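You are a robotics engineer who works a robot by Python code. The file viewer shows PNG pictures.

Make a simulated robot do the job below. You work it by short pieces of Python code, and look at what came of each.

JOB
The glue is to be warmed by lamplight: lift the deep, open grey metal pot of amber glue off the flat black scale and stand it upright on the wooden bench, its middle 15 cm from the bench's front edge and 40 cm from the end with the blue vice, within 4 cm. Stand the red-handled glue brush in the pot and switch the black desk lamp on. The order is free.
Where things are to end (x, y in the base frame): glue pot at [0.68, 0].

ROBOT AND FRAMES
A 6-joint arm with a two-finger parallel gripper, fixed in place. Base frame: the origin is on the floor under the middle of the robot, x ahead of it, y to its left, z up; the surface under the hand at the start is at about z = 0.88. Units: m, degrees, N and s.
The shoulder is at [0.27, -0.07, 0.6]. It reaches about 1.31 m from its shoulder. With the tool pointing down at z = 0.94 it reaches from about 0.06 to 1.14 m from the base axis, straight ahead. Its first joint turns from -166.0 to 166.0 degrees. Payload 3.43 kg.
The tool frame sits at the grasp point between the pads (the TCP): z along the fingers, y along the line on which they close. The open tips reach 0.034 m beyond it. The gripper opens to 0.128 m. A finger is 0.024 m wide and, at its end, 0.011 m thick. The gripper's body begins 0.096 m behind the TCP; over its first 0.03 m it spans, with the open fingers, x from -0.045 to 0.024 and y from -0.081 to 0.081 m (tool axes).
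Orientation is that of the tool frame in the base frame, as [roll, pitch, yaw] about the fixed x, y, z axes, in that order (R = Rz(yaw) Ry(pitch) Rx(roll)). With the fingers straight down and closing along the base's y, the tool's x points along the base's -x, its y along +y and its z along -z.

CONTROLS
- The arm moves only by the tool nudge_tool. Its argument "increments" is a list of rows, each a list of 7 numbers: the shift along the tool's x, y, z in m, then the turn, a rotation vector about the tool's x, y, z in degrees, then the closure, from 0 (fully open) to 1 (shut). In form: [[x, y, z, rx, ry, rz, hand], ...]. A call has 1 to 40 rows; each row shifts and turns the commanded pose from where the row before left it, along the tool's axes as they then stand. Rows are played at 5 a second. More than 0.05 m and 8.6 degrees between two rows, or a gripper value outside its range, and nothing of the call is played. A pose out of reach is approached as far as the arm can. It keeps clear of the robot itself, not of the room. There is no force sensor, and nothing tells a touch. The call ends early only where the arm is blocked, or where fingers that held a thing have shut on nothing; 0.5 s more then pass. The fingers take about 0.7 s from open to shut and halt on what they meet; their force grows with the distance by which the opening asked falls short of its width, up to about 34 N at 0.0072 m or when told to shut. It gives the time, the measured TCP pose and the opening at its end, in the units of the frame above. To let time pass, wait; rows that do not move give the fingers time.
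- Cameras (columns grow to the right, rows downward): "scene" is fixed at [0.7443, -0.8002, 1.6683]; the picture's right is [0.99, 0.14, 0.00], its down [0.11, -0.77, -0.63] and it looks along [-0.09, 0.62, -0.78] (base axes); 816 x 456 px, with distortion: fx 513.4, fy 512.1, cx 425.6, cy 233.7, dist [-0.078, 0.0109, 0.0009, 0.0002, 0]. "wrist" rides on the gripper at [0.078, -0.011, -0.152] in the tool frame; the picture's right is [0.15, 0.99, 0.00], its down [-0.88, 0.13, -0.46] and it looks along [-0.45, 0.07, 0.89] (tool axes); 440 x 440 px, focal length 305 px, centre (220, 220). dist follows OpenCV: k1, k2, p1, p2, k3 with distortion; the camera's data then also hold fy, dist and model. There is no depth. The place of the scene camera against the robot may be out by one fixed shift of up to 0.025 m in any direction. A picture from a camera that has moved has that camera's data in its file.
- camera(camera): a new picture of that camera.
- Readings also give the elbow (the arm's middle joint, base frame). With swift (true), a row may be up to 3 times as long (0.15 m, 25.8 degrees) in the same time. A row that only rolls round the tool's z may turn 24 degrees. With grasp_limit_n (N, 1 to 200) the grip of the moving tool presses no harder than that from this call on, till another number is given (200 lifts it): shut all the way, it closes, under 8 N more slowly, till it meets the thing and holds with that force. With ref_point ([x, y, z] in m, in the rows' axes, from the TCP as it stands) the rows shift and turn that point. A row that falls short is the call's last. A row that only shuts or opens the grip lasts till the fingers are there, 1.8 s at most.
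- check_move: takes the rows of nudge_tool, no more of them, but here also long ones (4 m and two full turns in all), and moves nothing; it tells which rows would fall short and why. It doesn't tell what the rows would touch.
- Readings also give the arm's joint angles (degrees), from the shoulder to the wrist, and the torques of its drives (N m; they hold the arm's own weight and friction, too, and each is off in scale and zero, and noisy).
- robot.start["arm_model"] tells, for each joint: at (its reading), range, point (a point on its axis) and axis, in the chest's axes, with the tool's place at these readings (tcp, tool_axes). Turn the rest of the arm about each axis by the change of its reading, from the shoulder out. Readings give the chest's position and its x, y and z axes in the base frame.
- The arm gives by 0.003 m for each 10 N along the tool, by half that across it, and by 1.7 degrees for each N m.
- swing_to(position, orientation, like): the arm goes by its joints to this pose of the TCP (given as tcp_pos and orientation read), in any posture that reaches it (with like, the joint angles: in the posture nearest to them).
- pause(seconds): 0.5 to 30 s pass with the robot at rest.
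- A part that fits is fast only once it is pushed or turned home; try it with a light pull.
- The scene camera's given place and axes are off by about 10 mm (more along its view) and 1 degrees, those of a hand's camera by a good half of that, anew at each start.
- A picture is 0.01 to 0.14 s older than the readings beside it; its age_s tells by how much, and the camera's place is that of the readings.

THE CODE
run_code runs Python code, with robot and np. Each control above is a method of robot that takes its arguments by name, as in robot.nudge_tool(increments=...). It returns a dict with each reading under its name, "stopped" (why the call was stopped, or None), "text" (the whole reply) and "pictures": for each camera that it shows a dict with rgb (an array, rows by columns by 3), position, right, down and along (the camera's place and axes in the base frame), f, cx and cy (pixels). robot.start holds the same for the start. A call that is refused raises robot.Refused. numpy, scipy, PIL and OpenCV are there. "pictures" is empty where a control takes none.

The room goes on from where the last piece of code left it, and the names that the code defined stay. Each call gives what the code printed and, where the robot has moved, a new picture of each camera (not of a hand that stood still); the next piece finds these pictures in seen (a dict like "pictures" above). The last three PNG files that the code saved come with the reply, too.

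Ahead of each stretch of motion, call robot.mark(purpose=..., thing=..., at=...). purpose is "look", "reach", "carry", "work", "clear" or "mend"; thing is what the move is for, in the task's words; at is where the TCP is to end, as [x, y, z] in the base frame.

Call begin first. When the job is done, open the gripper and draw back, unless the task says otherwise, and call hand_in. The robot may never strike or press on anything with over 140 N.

Request:
begin()

```text
The code runs in /workdir/runs/start0.
time_s: 0.0
tcp_pos: [0.6281, -0.2858, 1.1572]
orientation: [179.8, -0.2, 180.0]
gripper_width: 0.1282
joint angles: [31.0, -5.7, 0.0, 72.0, 0.0, 113.7, -31.1]
joint torques: [1.89, -14.31, 0.0, -14.65, 0.02, -0.07, 0.14]
elbow: [0.2616, -0.067, 1.1714]
chest position: [0.2718, -0.0011, 0.5985]
chest axes: [[1.0, 0.0004, -0.0013], [-0.0004, 1.0, 0.0011], [0.0013, -0.0011, 1.0]]
at 0 s; pictures: scene, wrist
```

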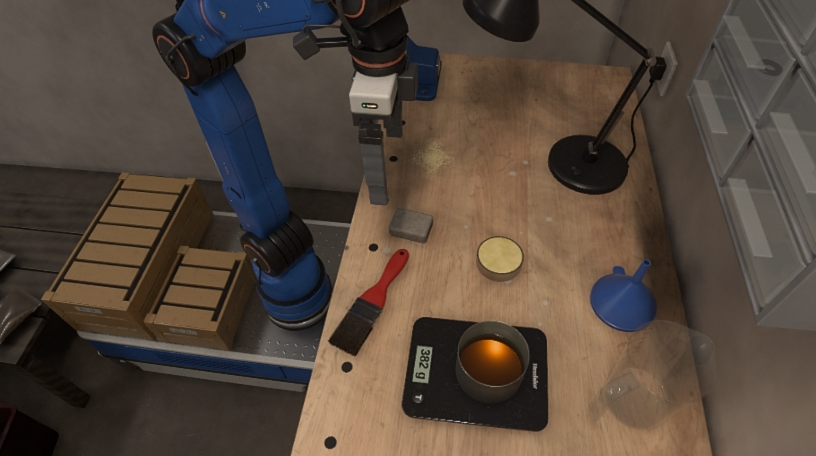

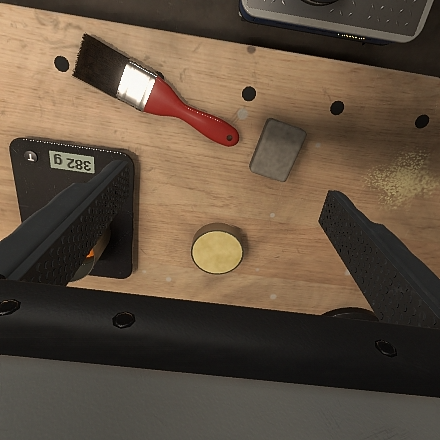

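```python
import numpy as np, cv2
from PIL import Image
s=robot.start
print(s.keys())
for k,v in s.items():
    if k not in('pictures',): print(k,v)
for c,p in s['pictures'].items():
    print(c,{k:v for k,v in p.items() if k!='rgb'})
im=s['pictures']['scene']['rgb']
Image.fromarray(im).resize((1632,912),Image.LANCZOS).save('a.png')
Image.fromarray(s['pictures']['wrist']['rgb']).resize((1100,1100),Image.LANCZOS).save('b.png')
Image.fromarray(im[0:230,440:720]).resize((1400,1150),Image.LANCZOS).save('c.png')
```

```text
dict_keys(['stopped', 'text', 'time_s', 'tcp_pos', 'orientation', 'gripper_width', 'joint angles', 'joint torques', 'elbow', 'chest position', 'chest axes', 'pictures', 'arm_model'])
stopped None
text time_s: 0.0
tcp_pos: [0.6281, -0.2858, 1.1572]
orientation: [179.8, -0.2, 180.0]
gripper_width: 0.1282
joint angles: [31.0, -5.7, 0.0, 72.0, 0.0, 113.7, -31.1]
joint torques: [1.89, -14.31, 0.0, -14.65, 0.02, -0.07, 0.14]
elbow: [0.2616, -0.067, 1.1714]
chest position: [0.2718, -0.0011, 0.5985]
chest axes: [[1.0, 0.0004, -0.0013], [-0.0004, 1.0, 0.0011], [0.0013, -0.0011, 1.0]]
time_s 0.0
tcp_pos [0.6281, -0.2858, 1.1572]
orientation [179.8, -0.2, 180.0]
gripper_width 0.1282
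joint angles [31.0, -5.7, 0.0, 72.0, 0.0, 113.7, -31.1]
joint torques [1.89, -14.31, 0.0, -14.65, 0.02, -0.07, 0.14]
elbow [0.2616, -0.067, 1.1714]
chest position [0.2718, -0.0011, 0.5985]
chest axes [[1.0, 0.0004, -0.0013], [-0.0004, 1.0, 0.0011], [0.0013, -0.0011, 1.0]]
arm_model {'at': [31.05, -5.66, 0.0, 71.95, 0.0, 113.68, -31.07], 'range': [[-164.0, 164.0], [-84.0, 118.0], [0.0, 0.0], [2.0, 147.0], [-164.0, 164.0], [-115.0, 115.0], [-172.0, 172.0]], 'point': [[-0.0006, -0.0695, -0.1634], [-0.0008, -0.0694, 0.0016], [-0.0155, -0.0604, 0.1725], [-0.0117, -0.0627, 0.5757], [0.0951, -0.1269, 0.6797], [0.3551, -0.2833, 0.8135], [0.3552, -0.2834, 0.7435]], 'axis': [[0.0013, -0.0011, -1.0], [0.5157, 0.8568, -0.0002], [0.0, 0.0, 0.0], [0.5157, 0.8568, -0.0002], [0.7839, -0.4718, 0.4036], [0.5157, 0.8568, -0.0002], [0.0017, -0.0012, -1.0]], 'slides': [False, False, False, False, False, False, False], 'tcp': [0.3555, -0.2836, 0.5625], 'tool_axes': [[-1.0, -0.0004, -0.0017], [-0.0004, 1.0, -0.0012], [0.0017, -0.0012, -1.0]]}
scene {'position': array([ 0.7443, -0.8002,  1.6683]), 'right': array([0.9907, 0.136 , 0.    ]), 'down': array([ 0.1056, -0.7696, -0.6297]), 'along': array([-0.0856,  0.6238, -0.7768]), 'f': 513.4, 'cx': 425.6, 'cy': 233.7, 'fy': 512.1, 'dist': array([-0.078 ,  0.0109,  0.0009,  0.0002,  0.    ]), 'model': 'radial', 'age_s': 0.084}
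wrist {'position': array([ 0.5508, -0.2977,  1.3115]), 'right': array([-0.1474,  0.9891,  0.002 ]), 'down': array([0.8809, 0.1303, 0.4552]), 'along': array([ 0.4499,  0.0688, -0.8904]), 'f': 304.8, 'cx': 220.0, 'cy': 220.0, 'age_s': 0.022}
at 0 s; pictures: a.png, b.png, c.png
```

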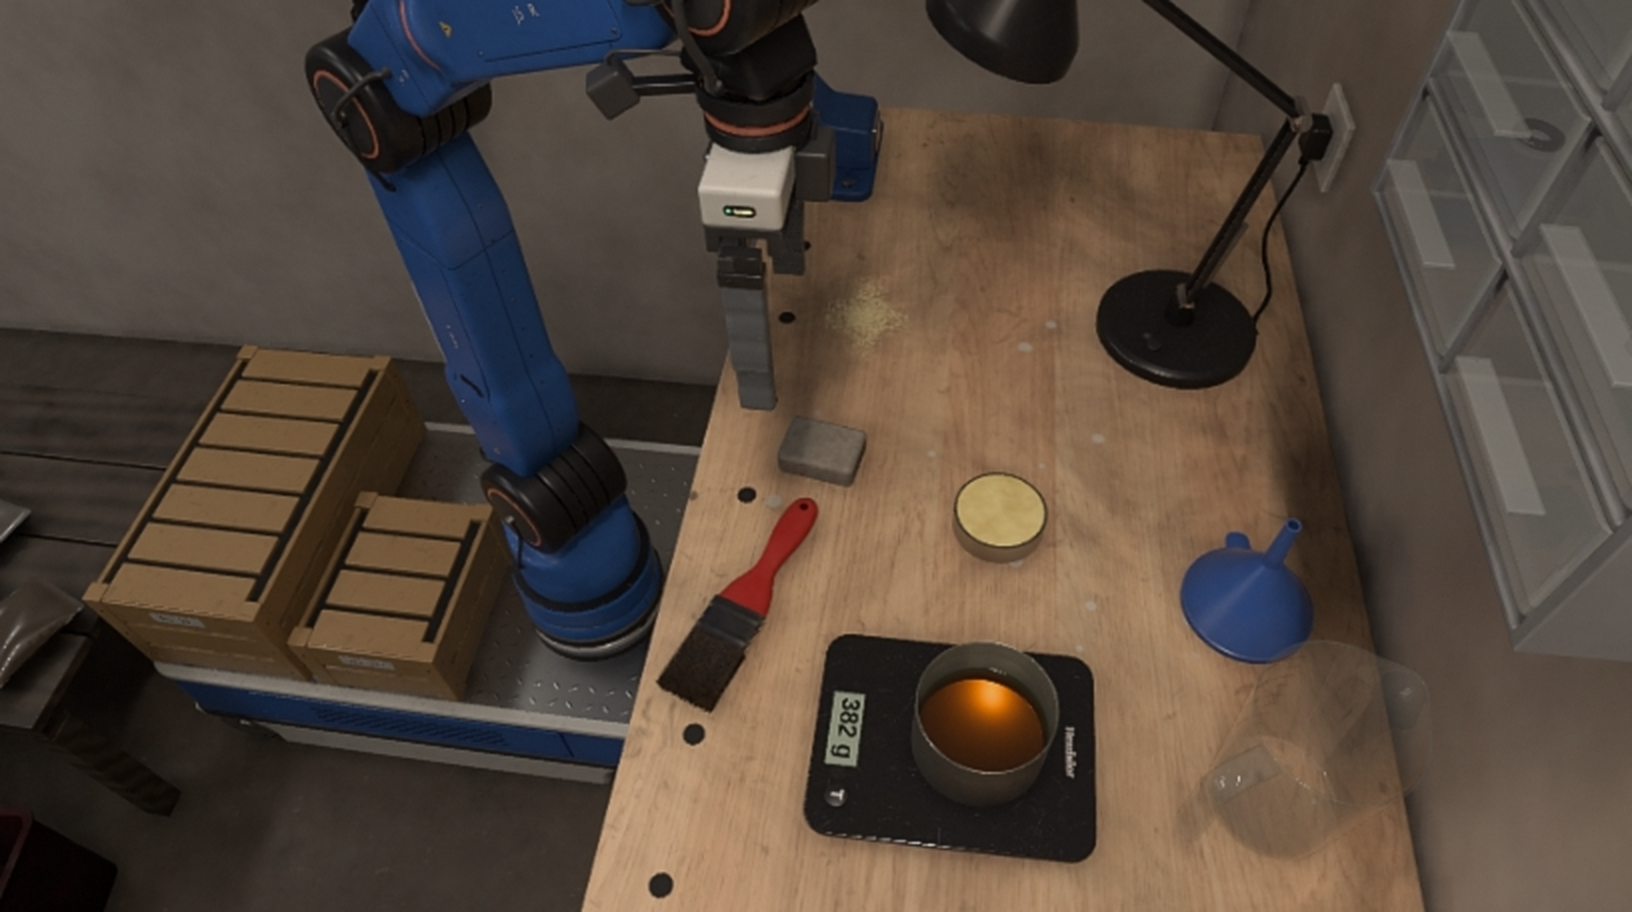

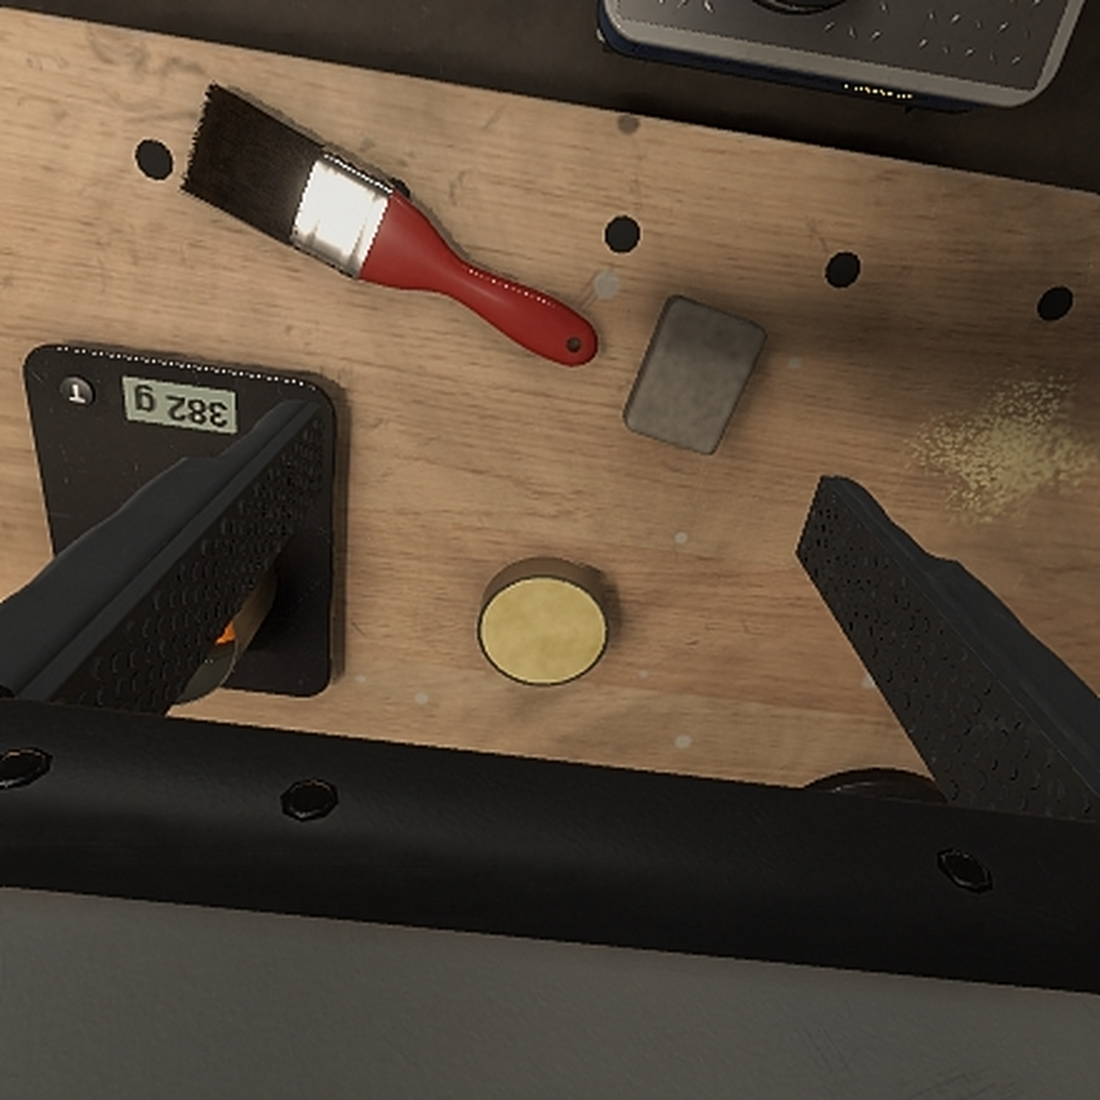

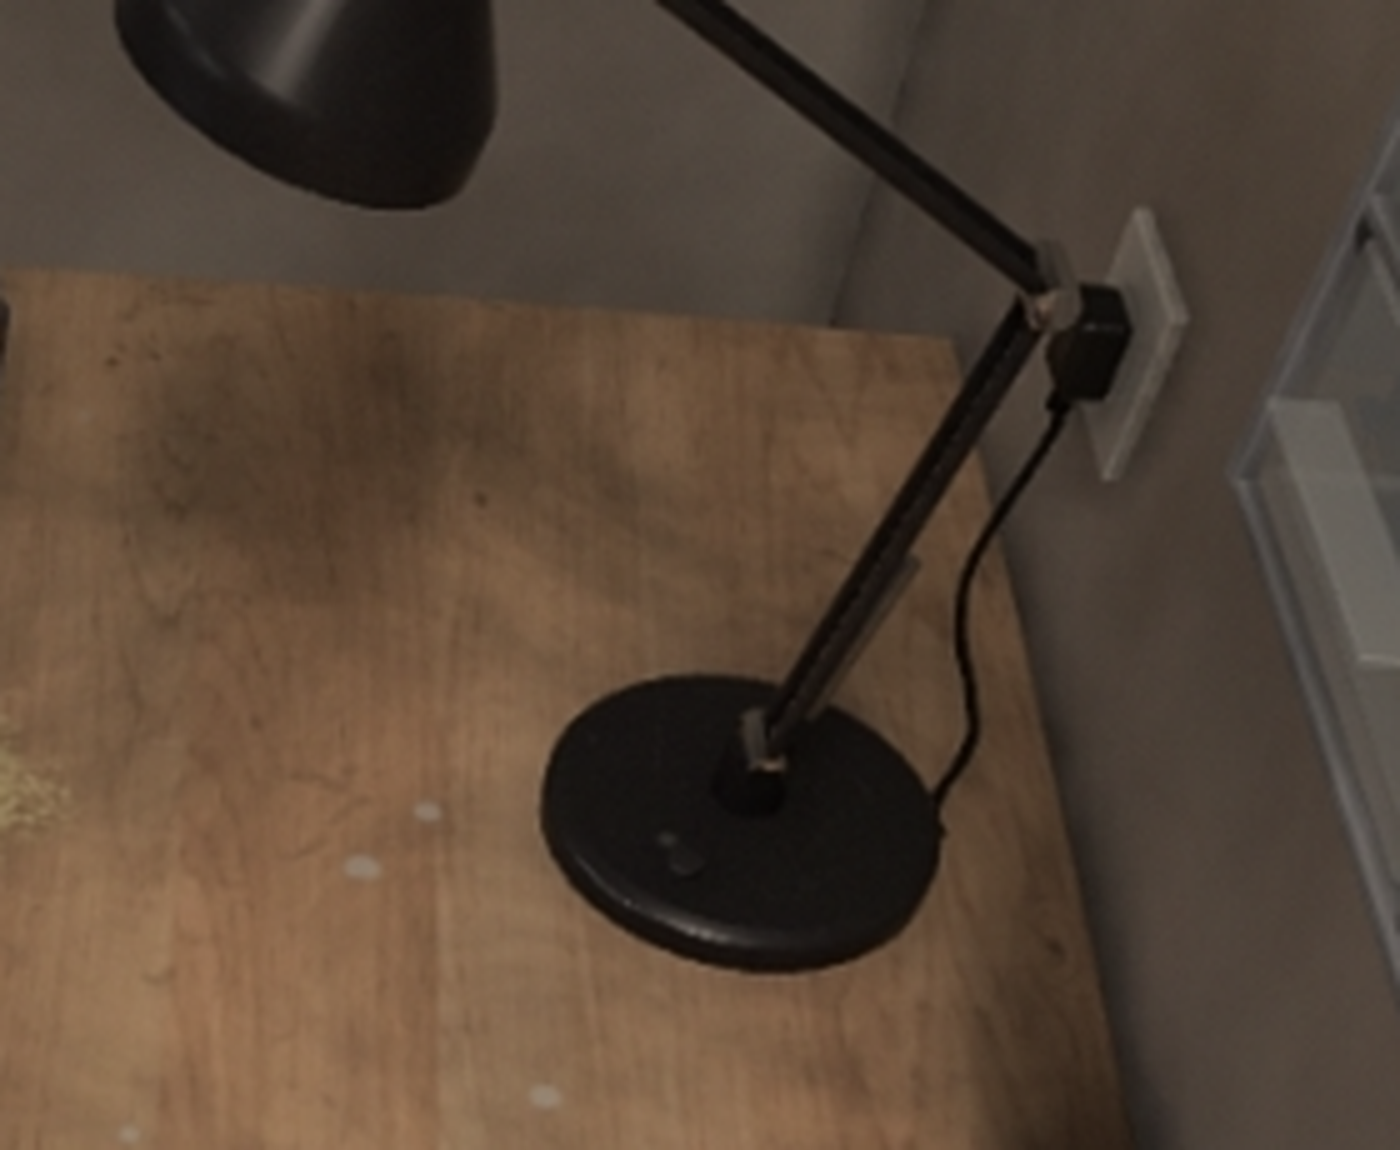

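```python
from scipy.spatial.transform import Rotation as Rot
S0=s['pictures']['scene'];W0=s['pictures']['wrist']
def ray(p,u,v):
    if 'dist' in p:
        K=np.array([[p['f'],0,p['cx']],[0,p['fy'],p['cy']],[0,0,1]])
        x,y=cv2.undistortPoints(np.array([[[u,v]]],float),K,np.array(p['dist'],float))[0,0]
    else:
        x,y=(u-p['cx'])/p['f'],(v-p['cy'])/p['f']
    d=x*np.array(p['right'])+y*np.array(p['down'])+np.array(p['along'])
    return np.array(p['position']),d/np.linalg.norm(d)
def onz(p,u,v,z):
    o,d=ray(p,u,v);return o+d*(z-o[2])/d[2]
def proj(p,X):
    X=np.atleast_2d(X)-p['position']
    c=np.stack([X@p['right'],X@p['down'],X@p['along']],1)
    if 'dist' in p:
        K=np.array([[p['f'],0,p['cx']],[0,p['fy'],p['cy']],[0,0,1]])
        return cv2.projectPoints(c,np.zeros(3),np.zeros(3),K,np.array(p['dist'],float))[0][:,0]
    return np.stack([p['cx']+p['f']*c[:,0]/c[:,2],p['cy']+p['f']*c[:,1]/c[:,2]],1)
def tri(obs):
    A=np.zeros((3,3));b=np.zeros(3);R=[]
    for p,u,v in obs:
        o,d=ray(p,u,v);M=np.eye(3)-np.outer(d,d);A+=M;b+=M@o;R.append((o,M))
    X=np.linalg.solve(A,b)
    return X,[np.linalg.norm(M@(X-o)) for o,M in R]
def crop(p,x0,y0,x1,y1,name,k=None,gam=1.0):
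    im=p['rgb'][y0:y1,x0:x1]
    if k is None:k=max(1,int(1100/max(x1-x0,y1-y0)))
    im=(255*(im/255.)**gam).astype(np.uint8)
    im=cv2.resize(im,None,fx=k,fy=k,interpolation=cv2.INTER_CUBIC)
    st=10 if k>=6 else 20 if k>=3 else 50
    for x in range((x0//st+1)*st,x1,st):
        X=int((x-x0+.5)*k);cv2.line(im,(X,0),(X,8),(0,255,255),1);cv2.putText(im,str(x),(X-12,22),0,.4,(0,255,255),1)
    for y in range((y0//st+1)*st,y1,st):
        Y=int((y-y0+.5)*k);cv2.line(im,(0,Y),(8,Y),(0,255,255),1);cv2.putText(im,str(y),(10,Y+4),0,.4,(0,255,255),1)
    Image.fromarray(im).save(name);print(name,'k',k,'origin',x0,y0)
np.set_printoptions(precision=4,suppress=True)
pairs={'h1':((694,734),(154,159)),'h3':((747,495),(622,234)),'h4':((787,317),(843,269)),'spot':((772,501),(606,285)),'hole':((805,507),(573,344)),'spotb':((1098,438),(683,742)),'spotc':((1090,606),(421,697)),'tin':((1000,510),(543,631)),'spotd':((932,454),(681,538))}
for k,(a,b) in pairs.items():
    a=(np.array(a)+.5)/2-.5;b=(np.array(b)+.5)/2.5-.5
    print(k,tri([(S0,*a),(W0,*b)]),onz(S0,*a,.88),onz(W0,*b,.88))
print(proj(S0,[[.68,0,.88]])*2)
for uv in [(583,910),(700,450),(880,108),(1262,134),(1422,910)]:
    print(uv,onz(S0,uv[0]/2,uv[1]/2,.88))
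crop(S0,390,300,570,440,'a.png');crop(S0,560,130,630,200,'b.png',gam=.5);crop(S0,310,190,450,370,'c.png')
```

```text
h1 (array([ 0.5761, -0.4787,  0.9151]), [np.float64(0.0007612887922804155), np.float64(0.0007612887922806258)]) [ 0.5675 -0.464   0.88  ] [ 0.5791 -0.4945  0.88  ]
h3 (array([ 0.5753, -0.2607,  0.9418]), [np.float64(0.0006467235040450997), np.float64(0.0006467235040449667)]) [ 0.5616 -0.2145  0.88  ] [ 0.5788 -0.2549  0.88  ]
h4 (array([ 0.5866, -0.2046,  1.0955]), [np.float64(0.024236238052633672), np.float64(0.024236238052633835)]) [0.5555 0.0401 0.88  ] [ 0.5784 -0.1346  0.88  ]
spot (array([ 0.5983, -0.2637,  0.9407]), [np.float64(0.0009099871919939892), np.float64(0.0009099871919938904)]) [ 0.5869 -0.2184  0.88  ] [ 0.6051 -0.2586  0.88  ]
hole (array([ 0.6277, -0.2738,  0.9488]), [np.float64(0.00336322730291528), np.float64(0.0033632273029154235)]) [ 0.6196 -0.2212  0.88  ] [ 0.6387 -0.2712  0.88  ]
spotb (array([ 0.8825, -0.1525,  0.9286]), [np.float64(0.01282193841039989), np.float64(0.01282193841039989)]) [ 0.9002 -0.0942  0.88  ] [ 0.9098 -0.1458  0.88  ]
spotc (array([ 0.876 , -0.3292,  0.9186]), [np.float64(0.009623193575677492), np.float64(0.009623193575677374)]) [ 0.8905 -0.2961  0.88  ] [ 0.8967 -0.3378  0.88  ]
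tin (array([ 0.7934, -0.2611,  0.9498]), [np.float64(0.009122195160984826), np.float64(0.0091221951609847)]) [ 0.8052 -0.1994  0.88  ] [ 0.8295 -0.2606  0.88  ]
spotd (array([ 0.7296, -0.1936,  0.9363]), [np.float64(0.008266819333134494), np.float64(0.008266819333134742)]) [ 0.7345 -0.1385  0.88  ] [ 0.7479 -0.1844  0.88  ]
[[892.6292 351.8226]]
(583, 910) [ 0.5177 -0.6142  0.88  ]
(700, 450) [ 0.504  -0.1655  0.88  ]
(880, 108) [0.609  0.4826 0.88  ]
(1262, 134) [1.1392 0.5    0.88  ]
(1422, 910) [ 1.1416 -0.5344  0.88  ]
a.png k 6 origin 390 300
b.png k 15 origin 560 130
c.png k 6 origin 310 190
at 0 s; pictures: a.png, b.png, c.png
```

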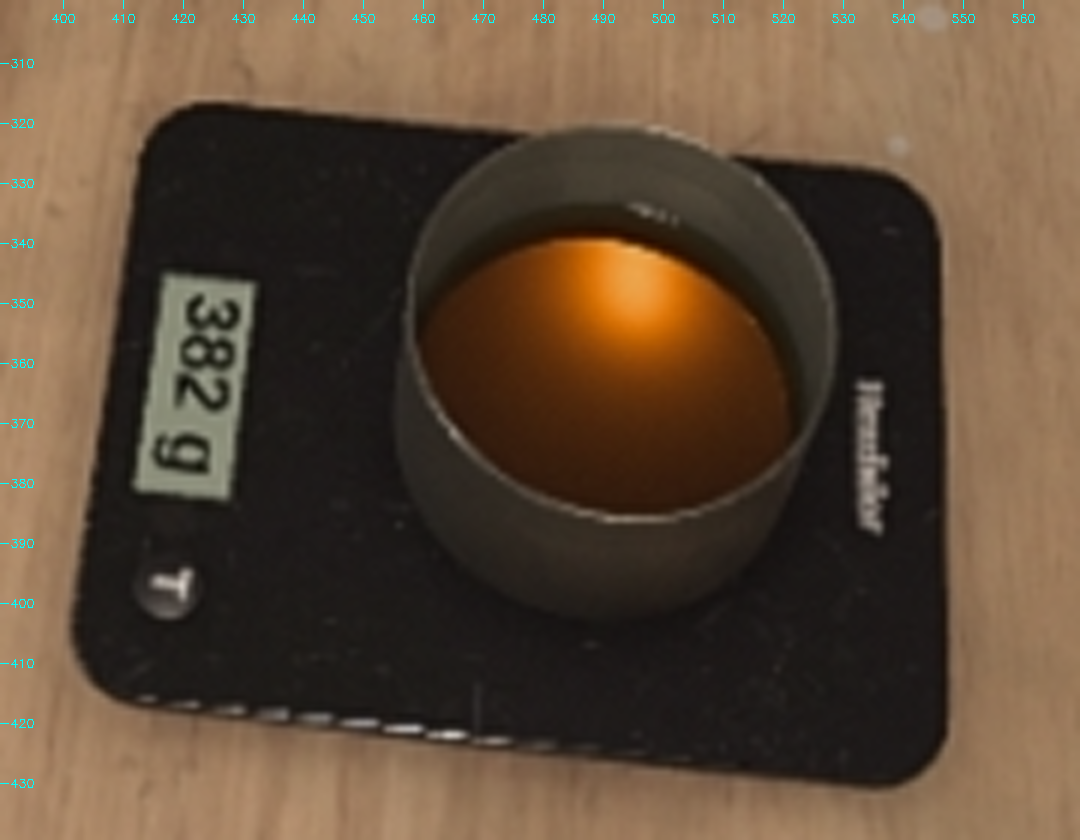

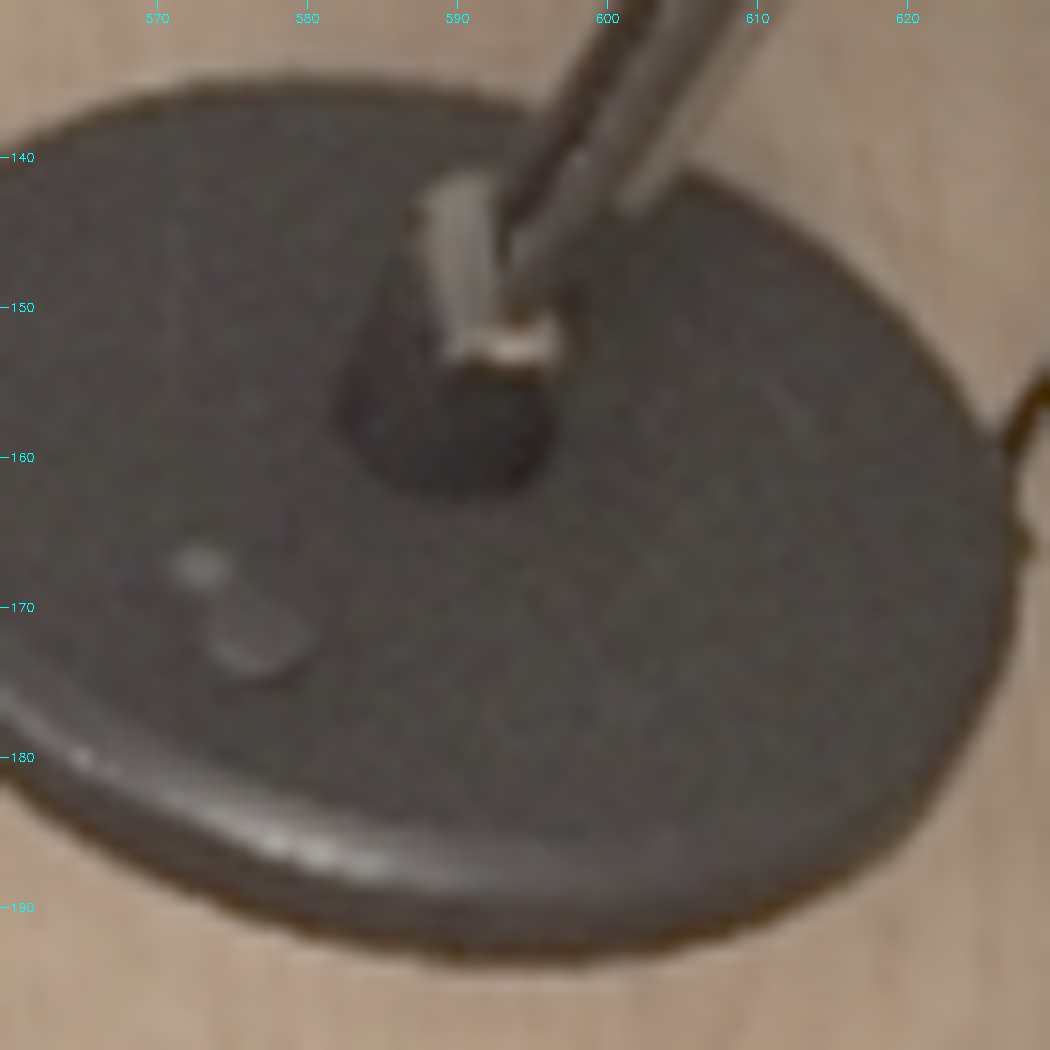

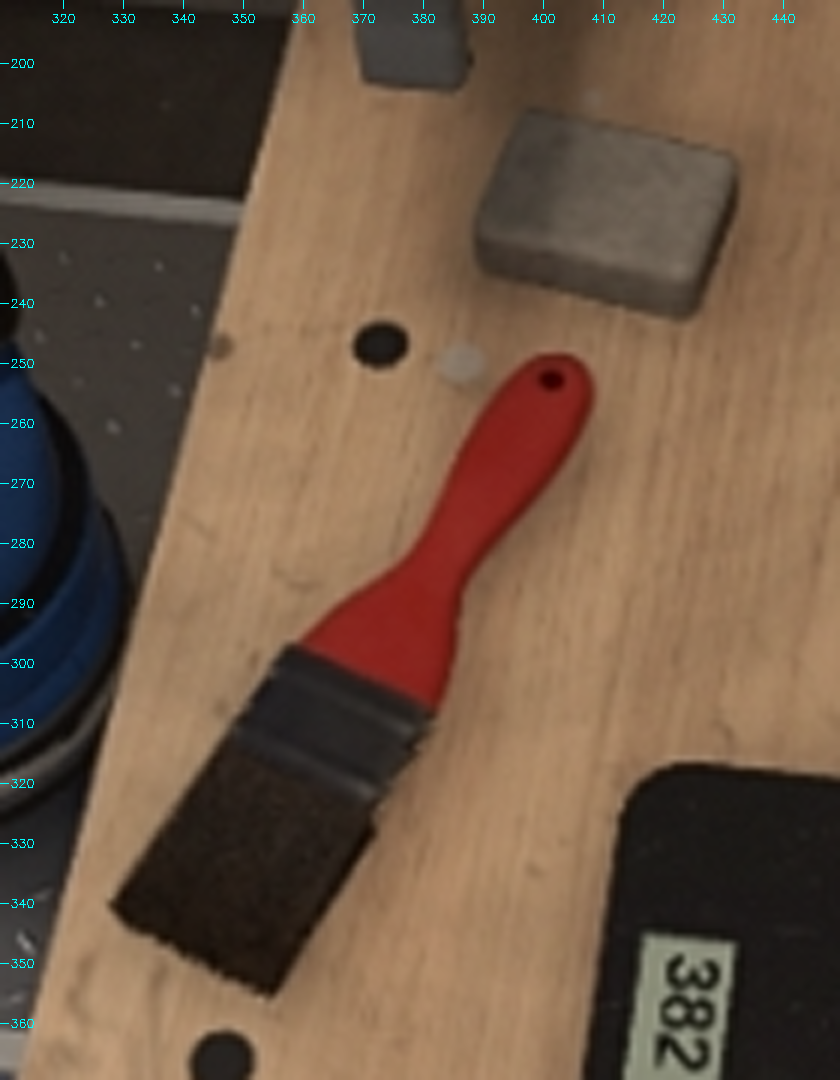

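```python
def blob(p,u,v,r=7,dark=True):
    im=p['rgb'].astype(float);u0,v0=int(round(u)),int(round(v))
    x0,y0=max(0,u0-r),max(0,v0-r)
    w=im[y0:v0+r+1,x0:u0+r+1]
    if dark: g=w.mean(2);g=np.percentile(g,80)-g
    else: g=w[...,2]/(w[...,0]+1);g=g-np.median(g)
    g=np.clip((g/g.max()-.3)/.4,0,1)
    n,l=cv2.connectedComponents((g>0).astype(np.uint8));k=l[v0-y0,u0-x0]
    if k>0:g=g*(l==k)
    yy,xx=np.mgrid[:g.shape[0],:g.shape[1]]
    return np.array([x0+(g*xx).sum()/g.sum(),y0+(g*yy).sum()/g.sum()])
P={'h1':((694,734),(154,159),1),'h3':((747,495),(622,234),1),'h5':((787,317),(1055,302),1),'spot':((772,501),(606,285),0),'spotb':((1098,438),(683,742),0),'spotc':((1090,606),(421,697),0),'spotd':((932,454),(681,538),0),'spote':((1078,648),(361,679),0)}
obs=[]
for k,(a,b,d) in P.items():
    a=(np.array(a)+.5)/2-.5;b=(np.array(b)+.5)/2.5-.5
    a2=blob(S0,*a,9 if d else 5,d);b2=blob(W0,*b,12 if d else 7,d)
    print(k,a,a2,b,b2);obs+= [(k,S0,a2),(k,W0,b2)]
crop(S0,330,0,450,215,'a.png',gam=.7)
crop(W0,90,140,160,210,'b.png',gam=.5)
crop(W0,300,175,370,245,'c.png',gam=.5)
def pose(r): return np.array(r['tcp_pos']),Rot.from_euler('xyz',r['orientation'],degrees=True).as_matrix()
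t,R=pose(s)
for sy in(-1,1):
  for yy in (.0641,.0751):
    for xx in(-.012,.012):
        X=t+R@[xx,sy*yy,.034];print(sy,yy,xx,proj(W0,X),proj(S0,X))
```

```text
h1 [346.75 366.75] [346.5007 366.6652] [61.3 63.3] [61.235  63.3971]
h3 [373.25 247.25] [372.9656 247.0267] [248.5  93.3] [248.4926  93.3595]
h5 [393.25 158.25] [393.0756 158.3601] [421.7 120.5] [421.6022 121.1177]
spot [385.75 250.25] [386.4139 249.9884] [242.1 113.7] [242.0661 113.4573]
spotb [548.75 218.75] [548.511  218.8204] [272.9 296.5] [272.8113 296.1236]
spotc [544.75 302.75] [544.8851 302.4579] [168.1 278.5] [168.0967 278.7525]
spotd [465.75 226.75] [465.38  226.392] [272.1 214.9] [271.9387 214.6482]
spote [538.75 323.75] [539.2188 323.8074] [144.1 271.3] [143.7574 271.1413]
a.png k 5 origin 330 0
b.png k 15 origin 90 140
c.png k 15 origin 300 175
-1 0.0641 -0.012 [[123.0372 199.0347]] [[395.3255 223.484 ]]
-1 0.0641 0.012 [[123.1618 164.6266]] [[378.3762 221.669 ]]
-1 0.0751 -0.012 [[106.4143 196.7895]] [[393.9456 229.5348]]
-1 0.0751 0.012 [[105.6022 162.1258]] [[376.8376 227.6828]]
1 0.0641 -0.012 [[308.4458 224.0774]] [[409.6738 160.7731]]
1 0.0641 0.012 [[318.5449 192.4519]] [[394.4011 159.3162]]
1 0.0751 -0.012 [[323.6733 226.1341]] [[410.7716 155.9904]]
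1 0.0751 0.012 [[334.5531 194.7317]] [[395.6292 154.5589]]
at 0 s; pictures: a.png, b.png, c.png
```

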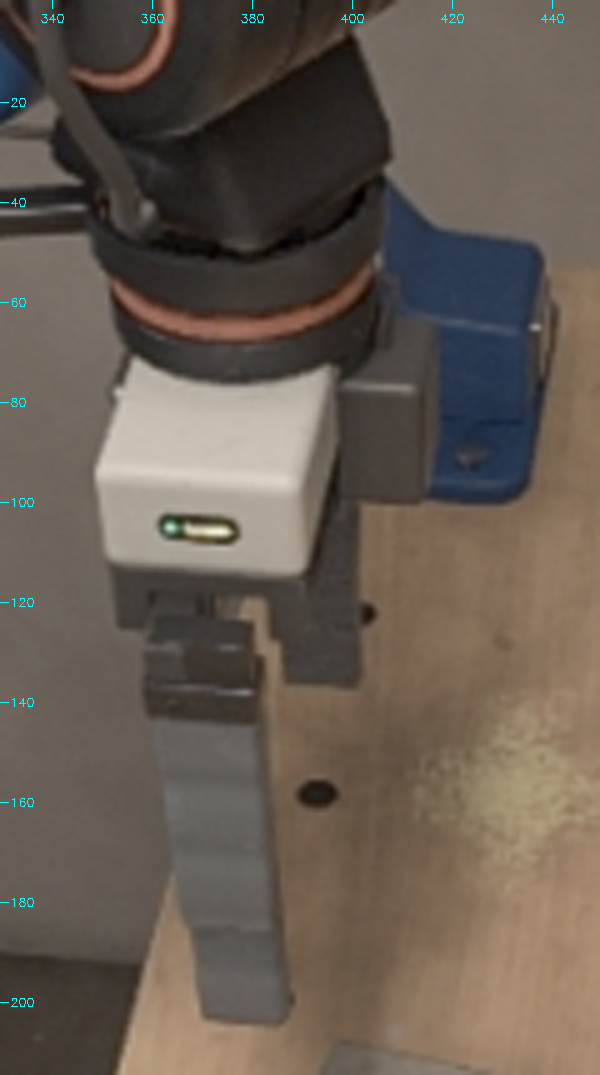

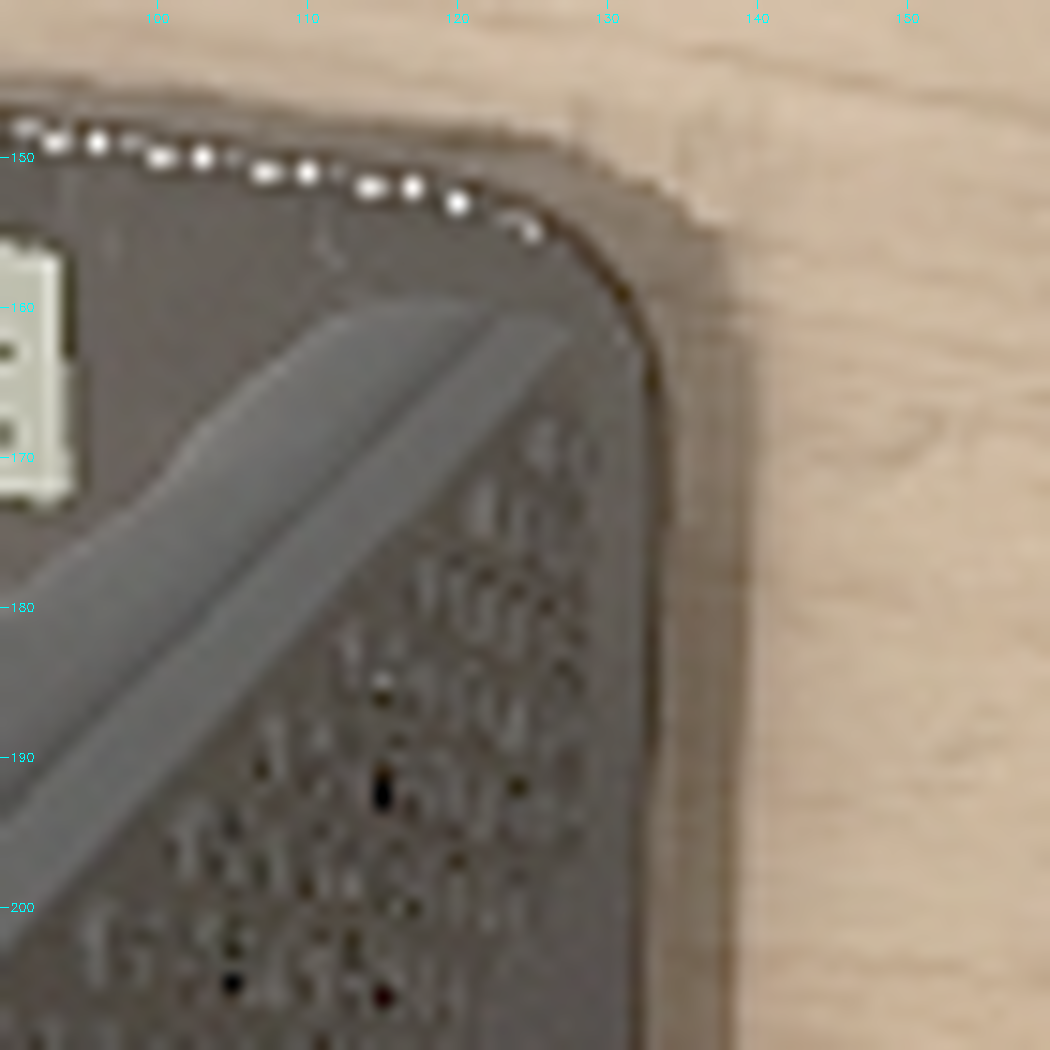

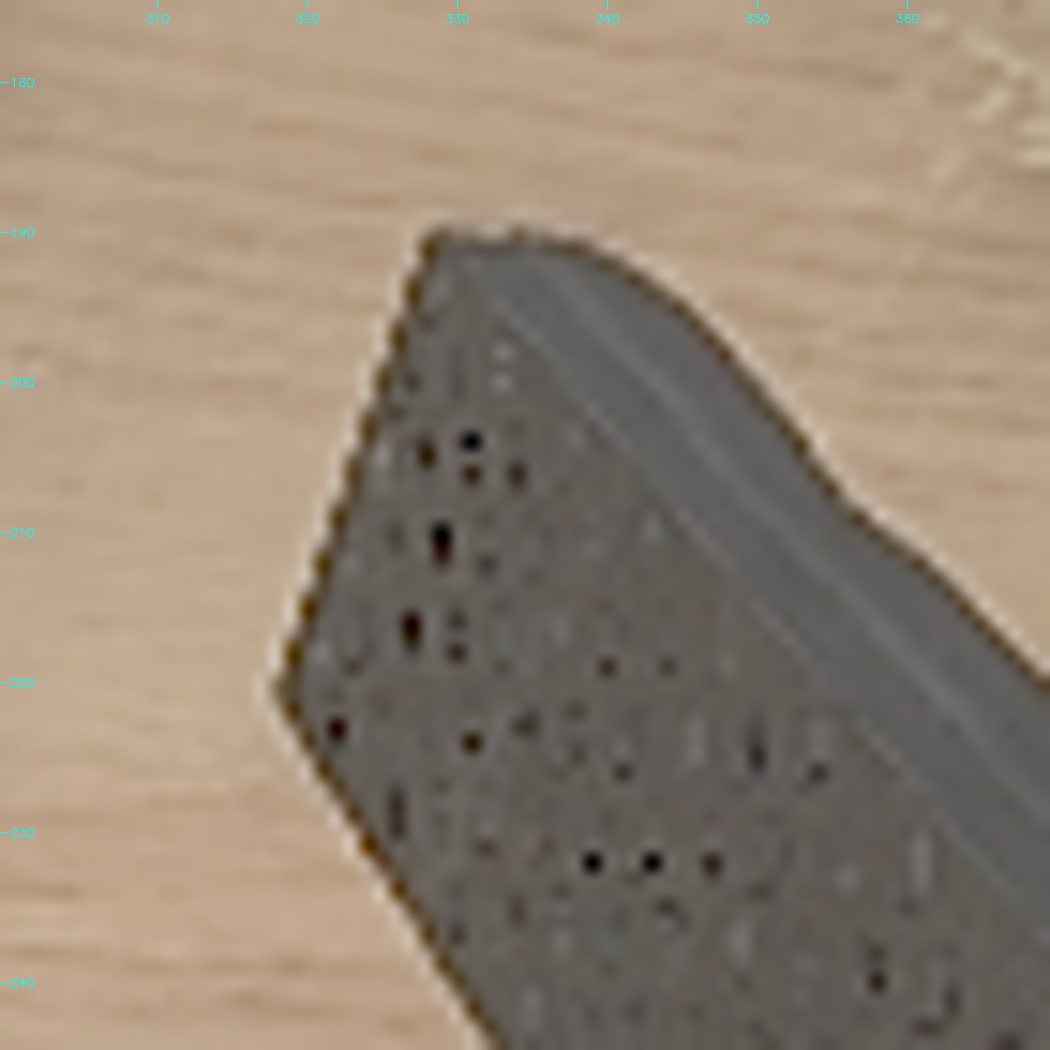

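```python
from scipy.optimize import least_squares
W0['tool']=pose(s)
def corr(p,x):
    q=dict(p)
    A=np.stack([p['right'],p['down'],p['along']],1)
    d=x[0:6] if 'dist' in p else x[6:12]
    q['position']=p['position']+A@d[:3]
    B=A@Rot.from_rotvec(d[3:]).as_matrix()
    q['right'],q['down'],q['along']=B.T
    return q
t,R=pose(s)
known=[(W0,t+R@[.012,-.0641,.034],(128.5,161.3),1.5),(W0,t+R@[.012,.0641,.034],(328,189.7),1.),(W0,t+R@[-.012,.0641,.034],(318,221),1.),
(S0,t+R@[.012,-.073,.034],(370,203.3),1.),(S0,t+R@[-.012,-.073,.034],(387,204.7),1.),(S0,t+R@[.012,.0641,.034],(386.5,136),1.),(S0,t+R@[-.012,.0641,.034],(401.5,137.2),1.)]
def bundle():
    global XC,ZB,PT
    names=sorted({o[0] for o in obs})
    x0=np.r_[np.zeros(12),.88,np.concatenate([onz([o for o in obs if o[0]==n][-1][1],*[o for o in obs if o[0]==n][-1][2],.88)[:2] for n in names])]
    def res(x):
        r=[x[:3]/.018,x[3:6]/.015,x[6:9]/.005,x[9:12]/.009,[(x[12]-.88)/.005]]
        C={}
        for n,p,uv in obs:
            if id(p) not in C:C[id(p)]=corr(p,x)
            i=names.index(n);r.append((proj(C[id(p)],[*x[13+2*i:15+2*i],x[12]])[0]-uv)/.6)
        for p,X,uv,sg in known: r.append((proj(corr(p,x),X)[0]-uv)/sg)
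        return np.concatenate(r)
    o=least_squares(res,x0,loss='soft_l1',f_scale=2,x_scale=.01)
    XC=o.x[:12];ZB=o.x[12];PT={n:o.x[13+2*i:15+2*i] for i,n in enumerate(names)}
    print('scene',XC[:3],np.degrees(XC[3:6]),'wrist',XC[6:9],np.degrees(XC[9:]),'zb',ZB,'rms',np.sqrt((o.fun**2).mean()),'max',np.abs(o.fun).max())
    return o
o=bundle();print(PT);print(o.fun.round(1))
S=corr(S0,XC);W=corr(W0,XC)
for uv in [(583,910),(700,450),(880,108),(1262,134),(1422,910)]:
    print(uv,onz(S,uv[0]/2,uv[1]/2,ZB))
print('edge w',onz(W,0,3,ZB),onz(W,439,76,ZB))
print('target px',proj(S,[.68,0,ZB]))
def c2(x,y,k,ox,oy): return ((x+.5)/k-.5+ox,(y+.5)/k-.5+oy)
rim=[c2(*p,6,390,300) for p in [(410,310),(453,432),(540,497),(640,520),(745,490),(810,420),(837,330),(815,240),(760,178),(630,124),(530,140),(450,205)]]
bot=[c2(*p,6,390,300) for p in [(395,440),(420,520),(500,596),(610,622),(700,598),(770,535)]]
def circ(p,pts,z):
    Q=np.array([onz(p,*a,z)[:2] for a in pts])
    sol=np.linalg.lstsq(np.c_[2*Q,np.ones(len(Q))],(Q**2).sum(1),rcond=None)[0]
    c=sol[:2];d=np.linalg.norm(Q-c,axis=1);return c,d.mean(),d.std()
for z in(.94,.96,.98,1.0):print('rim',z,circ(S,rim,z))
for z in(.89,.9,.91):print('bot',z,circ(S,bot,z))
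for n,uv in dict(tipL=(213,84),tipR=(182,190),end=(598,350),hole=(573,344),neck=(455,277),ferL=(395,190),ferR=(360,277),fer2L=(324,152),fer2R=(290,240)).items():
    print(n,onz(W,*c2(*uv,2.5,0,0),ZB+.008))
print('lamp btn',onz(S,577,172,ZB+.025),onz(S,573,167.3,ZB+.025),'post',onz(S,589.5,157,ZB+.022))
print('T',tri([(S,417.5,396.5),(W,30.5,156.3)]),'disp',tri([(S,416.5,345),(W,94,156.3)]),tri([(S,411.5,381),(W,49,150)]))
```

```text
scene [0.0011 0.0166 0.0075] [-1.3453  0.6292  0.8481] wrist [-0.0046  0.0016  0.0038] [-0.0107 -0.0983  0.0382] zb 0.8814512675398576 rms 0.37508819233404256 max 1.5653696857648038
{'h1': array([ 0.5827, -0.4975]), 'h3': array([ 0.5826, -0.2599]), 'h5': array([ 0.5826, -0.0219]), 'spot': array([ 0.6084, -0.2637]), 'spotb': array([ 0.9095, -0.1526]), 'spotc': array([ 0.8981, -0.3424]), 'spotd': array([ 0.7497, -0.1907]), 'spote': array([ 0.8878, -0.385 ])}
[ 0.1  0.9  0.4 -1.6  0.7  1.  -0.9  0.3  0.8 -0.  -0.2  0.1  0.3  0.
 -0.1 -0.1 -0.   0.1  0.1  0.  -0.1  0.  -0.  -0.  -0.  -0.1  0.1  0.
  0.   0.   0.1  0.  -0.1 -0.1  0.1  0.   0.1  0.   0.1  0.  -0.  -0.
  0.   0.   0.   0.4 -0.2  0.1 -0.4 -0.6  0.7 -0.3 -0.2  0.1 -0.1 -0.2
  0.   0.3  0.1]
(583, 910) [ 0.5314 -0.6414  0.8815]
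(700, 450) [ 0.5289 -0.2132  0.8815]
(880, 108) [0.643  0.3841 0.8815]
(1262, 134) [1.143  0.3928 0.8815]
(1422, 910) [ 1.1388 -0.5751  0.8815]
edge w [ 0.5295 -0.5618  0.8815] [ 0.5272 -0.0246  0.8815]
target px [[439.3062 154.9675]]
rim 0.94 (array([ 0.8085, -0.4722]), np.float64(0.05301471531025778), np.float64(0.0006579601473608227))
rim 0.96 (array([ 0.8068, -0.4817]), np.float64(0.05152558884725133), np.float64(0.0006394787528780947))
rim 0.98 (array([ 0.805 , -0.4911]), np.float64(0.05003646238424483), np.float64(0.000620997358395352))
rim 1.0 (array([ 0.8033, -0.5005]), np.float64(0.048547335921238256), np.float64(0.0006025159639126264))
bot 0.89 (array([ 0.8061, -0.4815]), np.float64(0.05205515372774303), np.float64(0.00028222910940781495))
bot 0.9 (array([ 0.8053, -0.4858]), np.float64(0.05137203705923935), np.float64(0.0002785254336875066))
bot 0.91 (array([ 0.8045, -0.4901]), np.float64(0.05068892039071931), np.float64(0.0002748217579672582))
tipL [ 0.5458 -0.4634  0.8895]
tipR [ 0.594  -0.4811  0.8895]
end [ 0.6414 -0.2626  0.8895]
hole [ 0.6402 -0.2766  0.8895]
neck [ 0.6152 -0.3431  0.8895]
ferL [ 0.5785 -0.3763  0.8895]
ferR [ 0.6224 -0.3921  0.8895]
fer2L [ 0.5668 -0.4114  0.8895]
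fer2R [ 0.6096 -0.4281  0.8895]
lamp btn [ 0.9664 -0.0416  0.9065] [ 0.959  -0.0289  0.9065] post [0.9968 0.0098 0.9035]
T (array([ 0.7021, -0.5394,  0.9014]), [np.float64(5.239436074615569e-05), np.float64(5.239436074618262e-05)]) disp (array([ 0.6899, -0.4552,  0.8994]), [np.float64(0.000331938301222467), np.float64(0.0003319383012223207)]) (array([ 0.6901, -0.5152,  0.8988]), [np.float64(0.0004517950702796884), np.float64(0.00045179507027984646)])
at 0 s; pictures: none, as the robot has not moved
```

```python
base=[c2(*p,5,440,0) for p in [(543,790),(560,745),(610,697),(690,674),(770,684),(850,720),(910,770),(937,815)]]
for z in(.895,.9,.905):print(z,circ(S,base,z))
base2=[c2(*p,5,440,0) for p in [(550,850),(590,900),(670,950),(770,971),(860,952),(915,905)]]
print(circ(S,base2,ZB))
for z in(.93,.94):print('hinge',onz(S,591,143,z),onz(S,593.5,151.5,z))
print('cord',onz(S,627.5,165,ZB+.006))
def onplane(p,u,v,P0,n):
    o,d=ray(p,u,v);return o+d*((P0-o)@n)/(d@n)
for ang in(-20,-10,0,10,20,30):
    a=np.radians(ang);n=np.array([-np.sin(a),np.cos(a),0]);P0=np.array([.997,.01,0])
    print(ang,'elbow',onplane(S,649,61,P0,n),'shade L',onplane(S,463,2,P0,n),'R',onplane(S,538,24,P0,n),'C',onplane(S,500,15,P0,n))
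crop(S0,440,0,700,130,'a.png',gam=.5,k=6)
crop(S0,395,125,475,195,'b.png')
crop(W0,350,130,440,220,'c.png')
```

```text
0.895 (array([0.9951, 0.006 ]), np.float64(0.08270124426451), np.float64(0.0012572570780177129))
0.9 (array([0.9935, 0.0006]), np.float64(0.0821550184796439), np.float64(0.0012489531372448766))
0.905 (array([ 0.9918, -0.0048]), np.float64(0.08160879269478079), np.float64(0.0012406491964719426))
(array([0.995 , 0.0074]), np.float64(0.08185847380062485), np.float64(0.00046022903508353193))
hinge [0.9946 0.024  0.93  ] [ 0.9976 -0.0016  0.93  ]
hinge [0.9912 0.0125 0.94  ] [ 0.9941 -0.0127  0.94  ]
cord [1.082  0.0131 0.8875]
-20 elbow [ 1.0382 -0.005   1.1516] shade L [0.7072 0.1155 1.1703] R [0.8466 0.0647 1.1646] C [0.7777 0.0898 1.1631]
-10 elbow [1.0409 0.0023 1.1471] shade L [0.7096 0.0607 1.1989] R [0.8434 0.0371 1.18  ] C [0.7763 0.0489 1.1853]
0 elbow [1.0437 0.01   1.1423] shade L [0.7117 0.01   1.2253] R [0.8403 0.01   1.1951] C [0.775  0.01   1.2065]
10 elbow [1.0469 0.0188 1.1368] shade L [ 0.7138 -0.0399  1.2514] R [ 0.8371 -0.0182  1.2109] C [ 0.7736 -0.0294  1.228 ]
20 elbow [1.0508 0.0296 1.1301] shade L [ 0.7161 -0.0923  1.2787] R [ 0.8335 -0.0495  1.2284] C [ 0.7721 -0.0718  1.2511]
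30 elbow [1.0561 0.0441 1.121 ] shade L [ 0.7186 -0.1508  1.3092] R [ 0.8292 -0.0869  1.2492] C [ 0.7704 -0.1208  1.2778]
a.png k 6 origin 440 0
b.png k 13 origin 395 125
c.png k 12 origin 350 130
at 0 s; pictures: a.png, b.png, c.png
```

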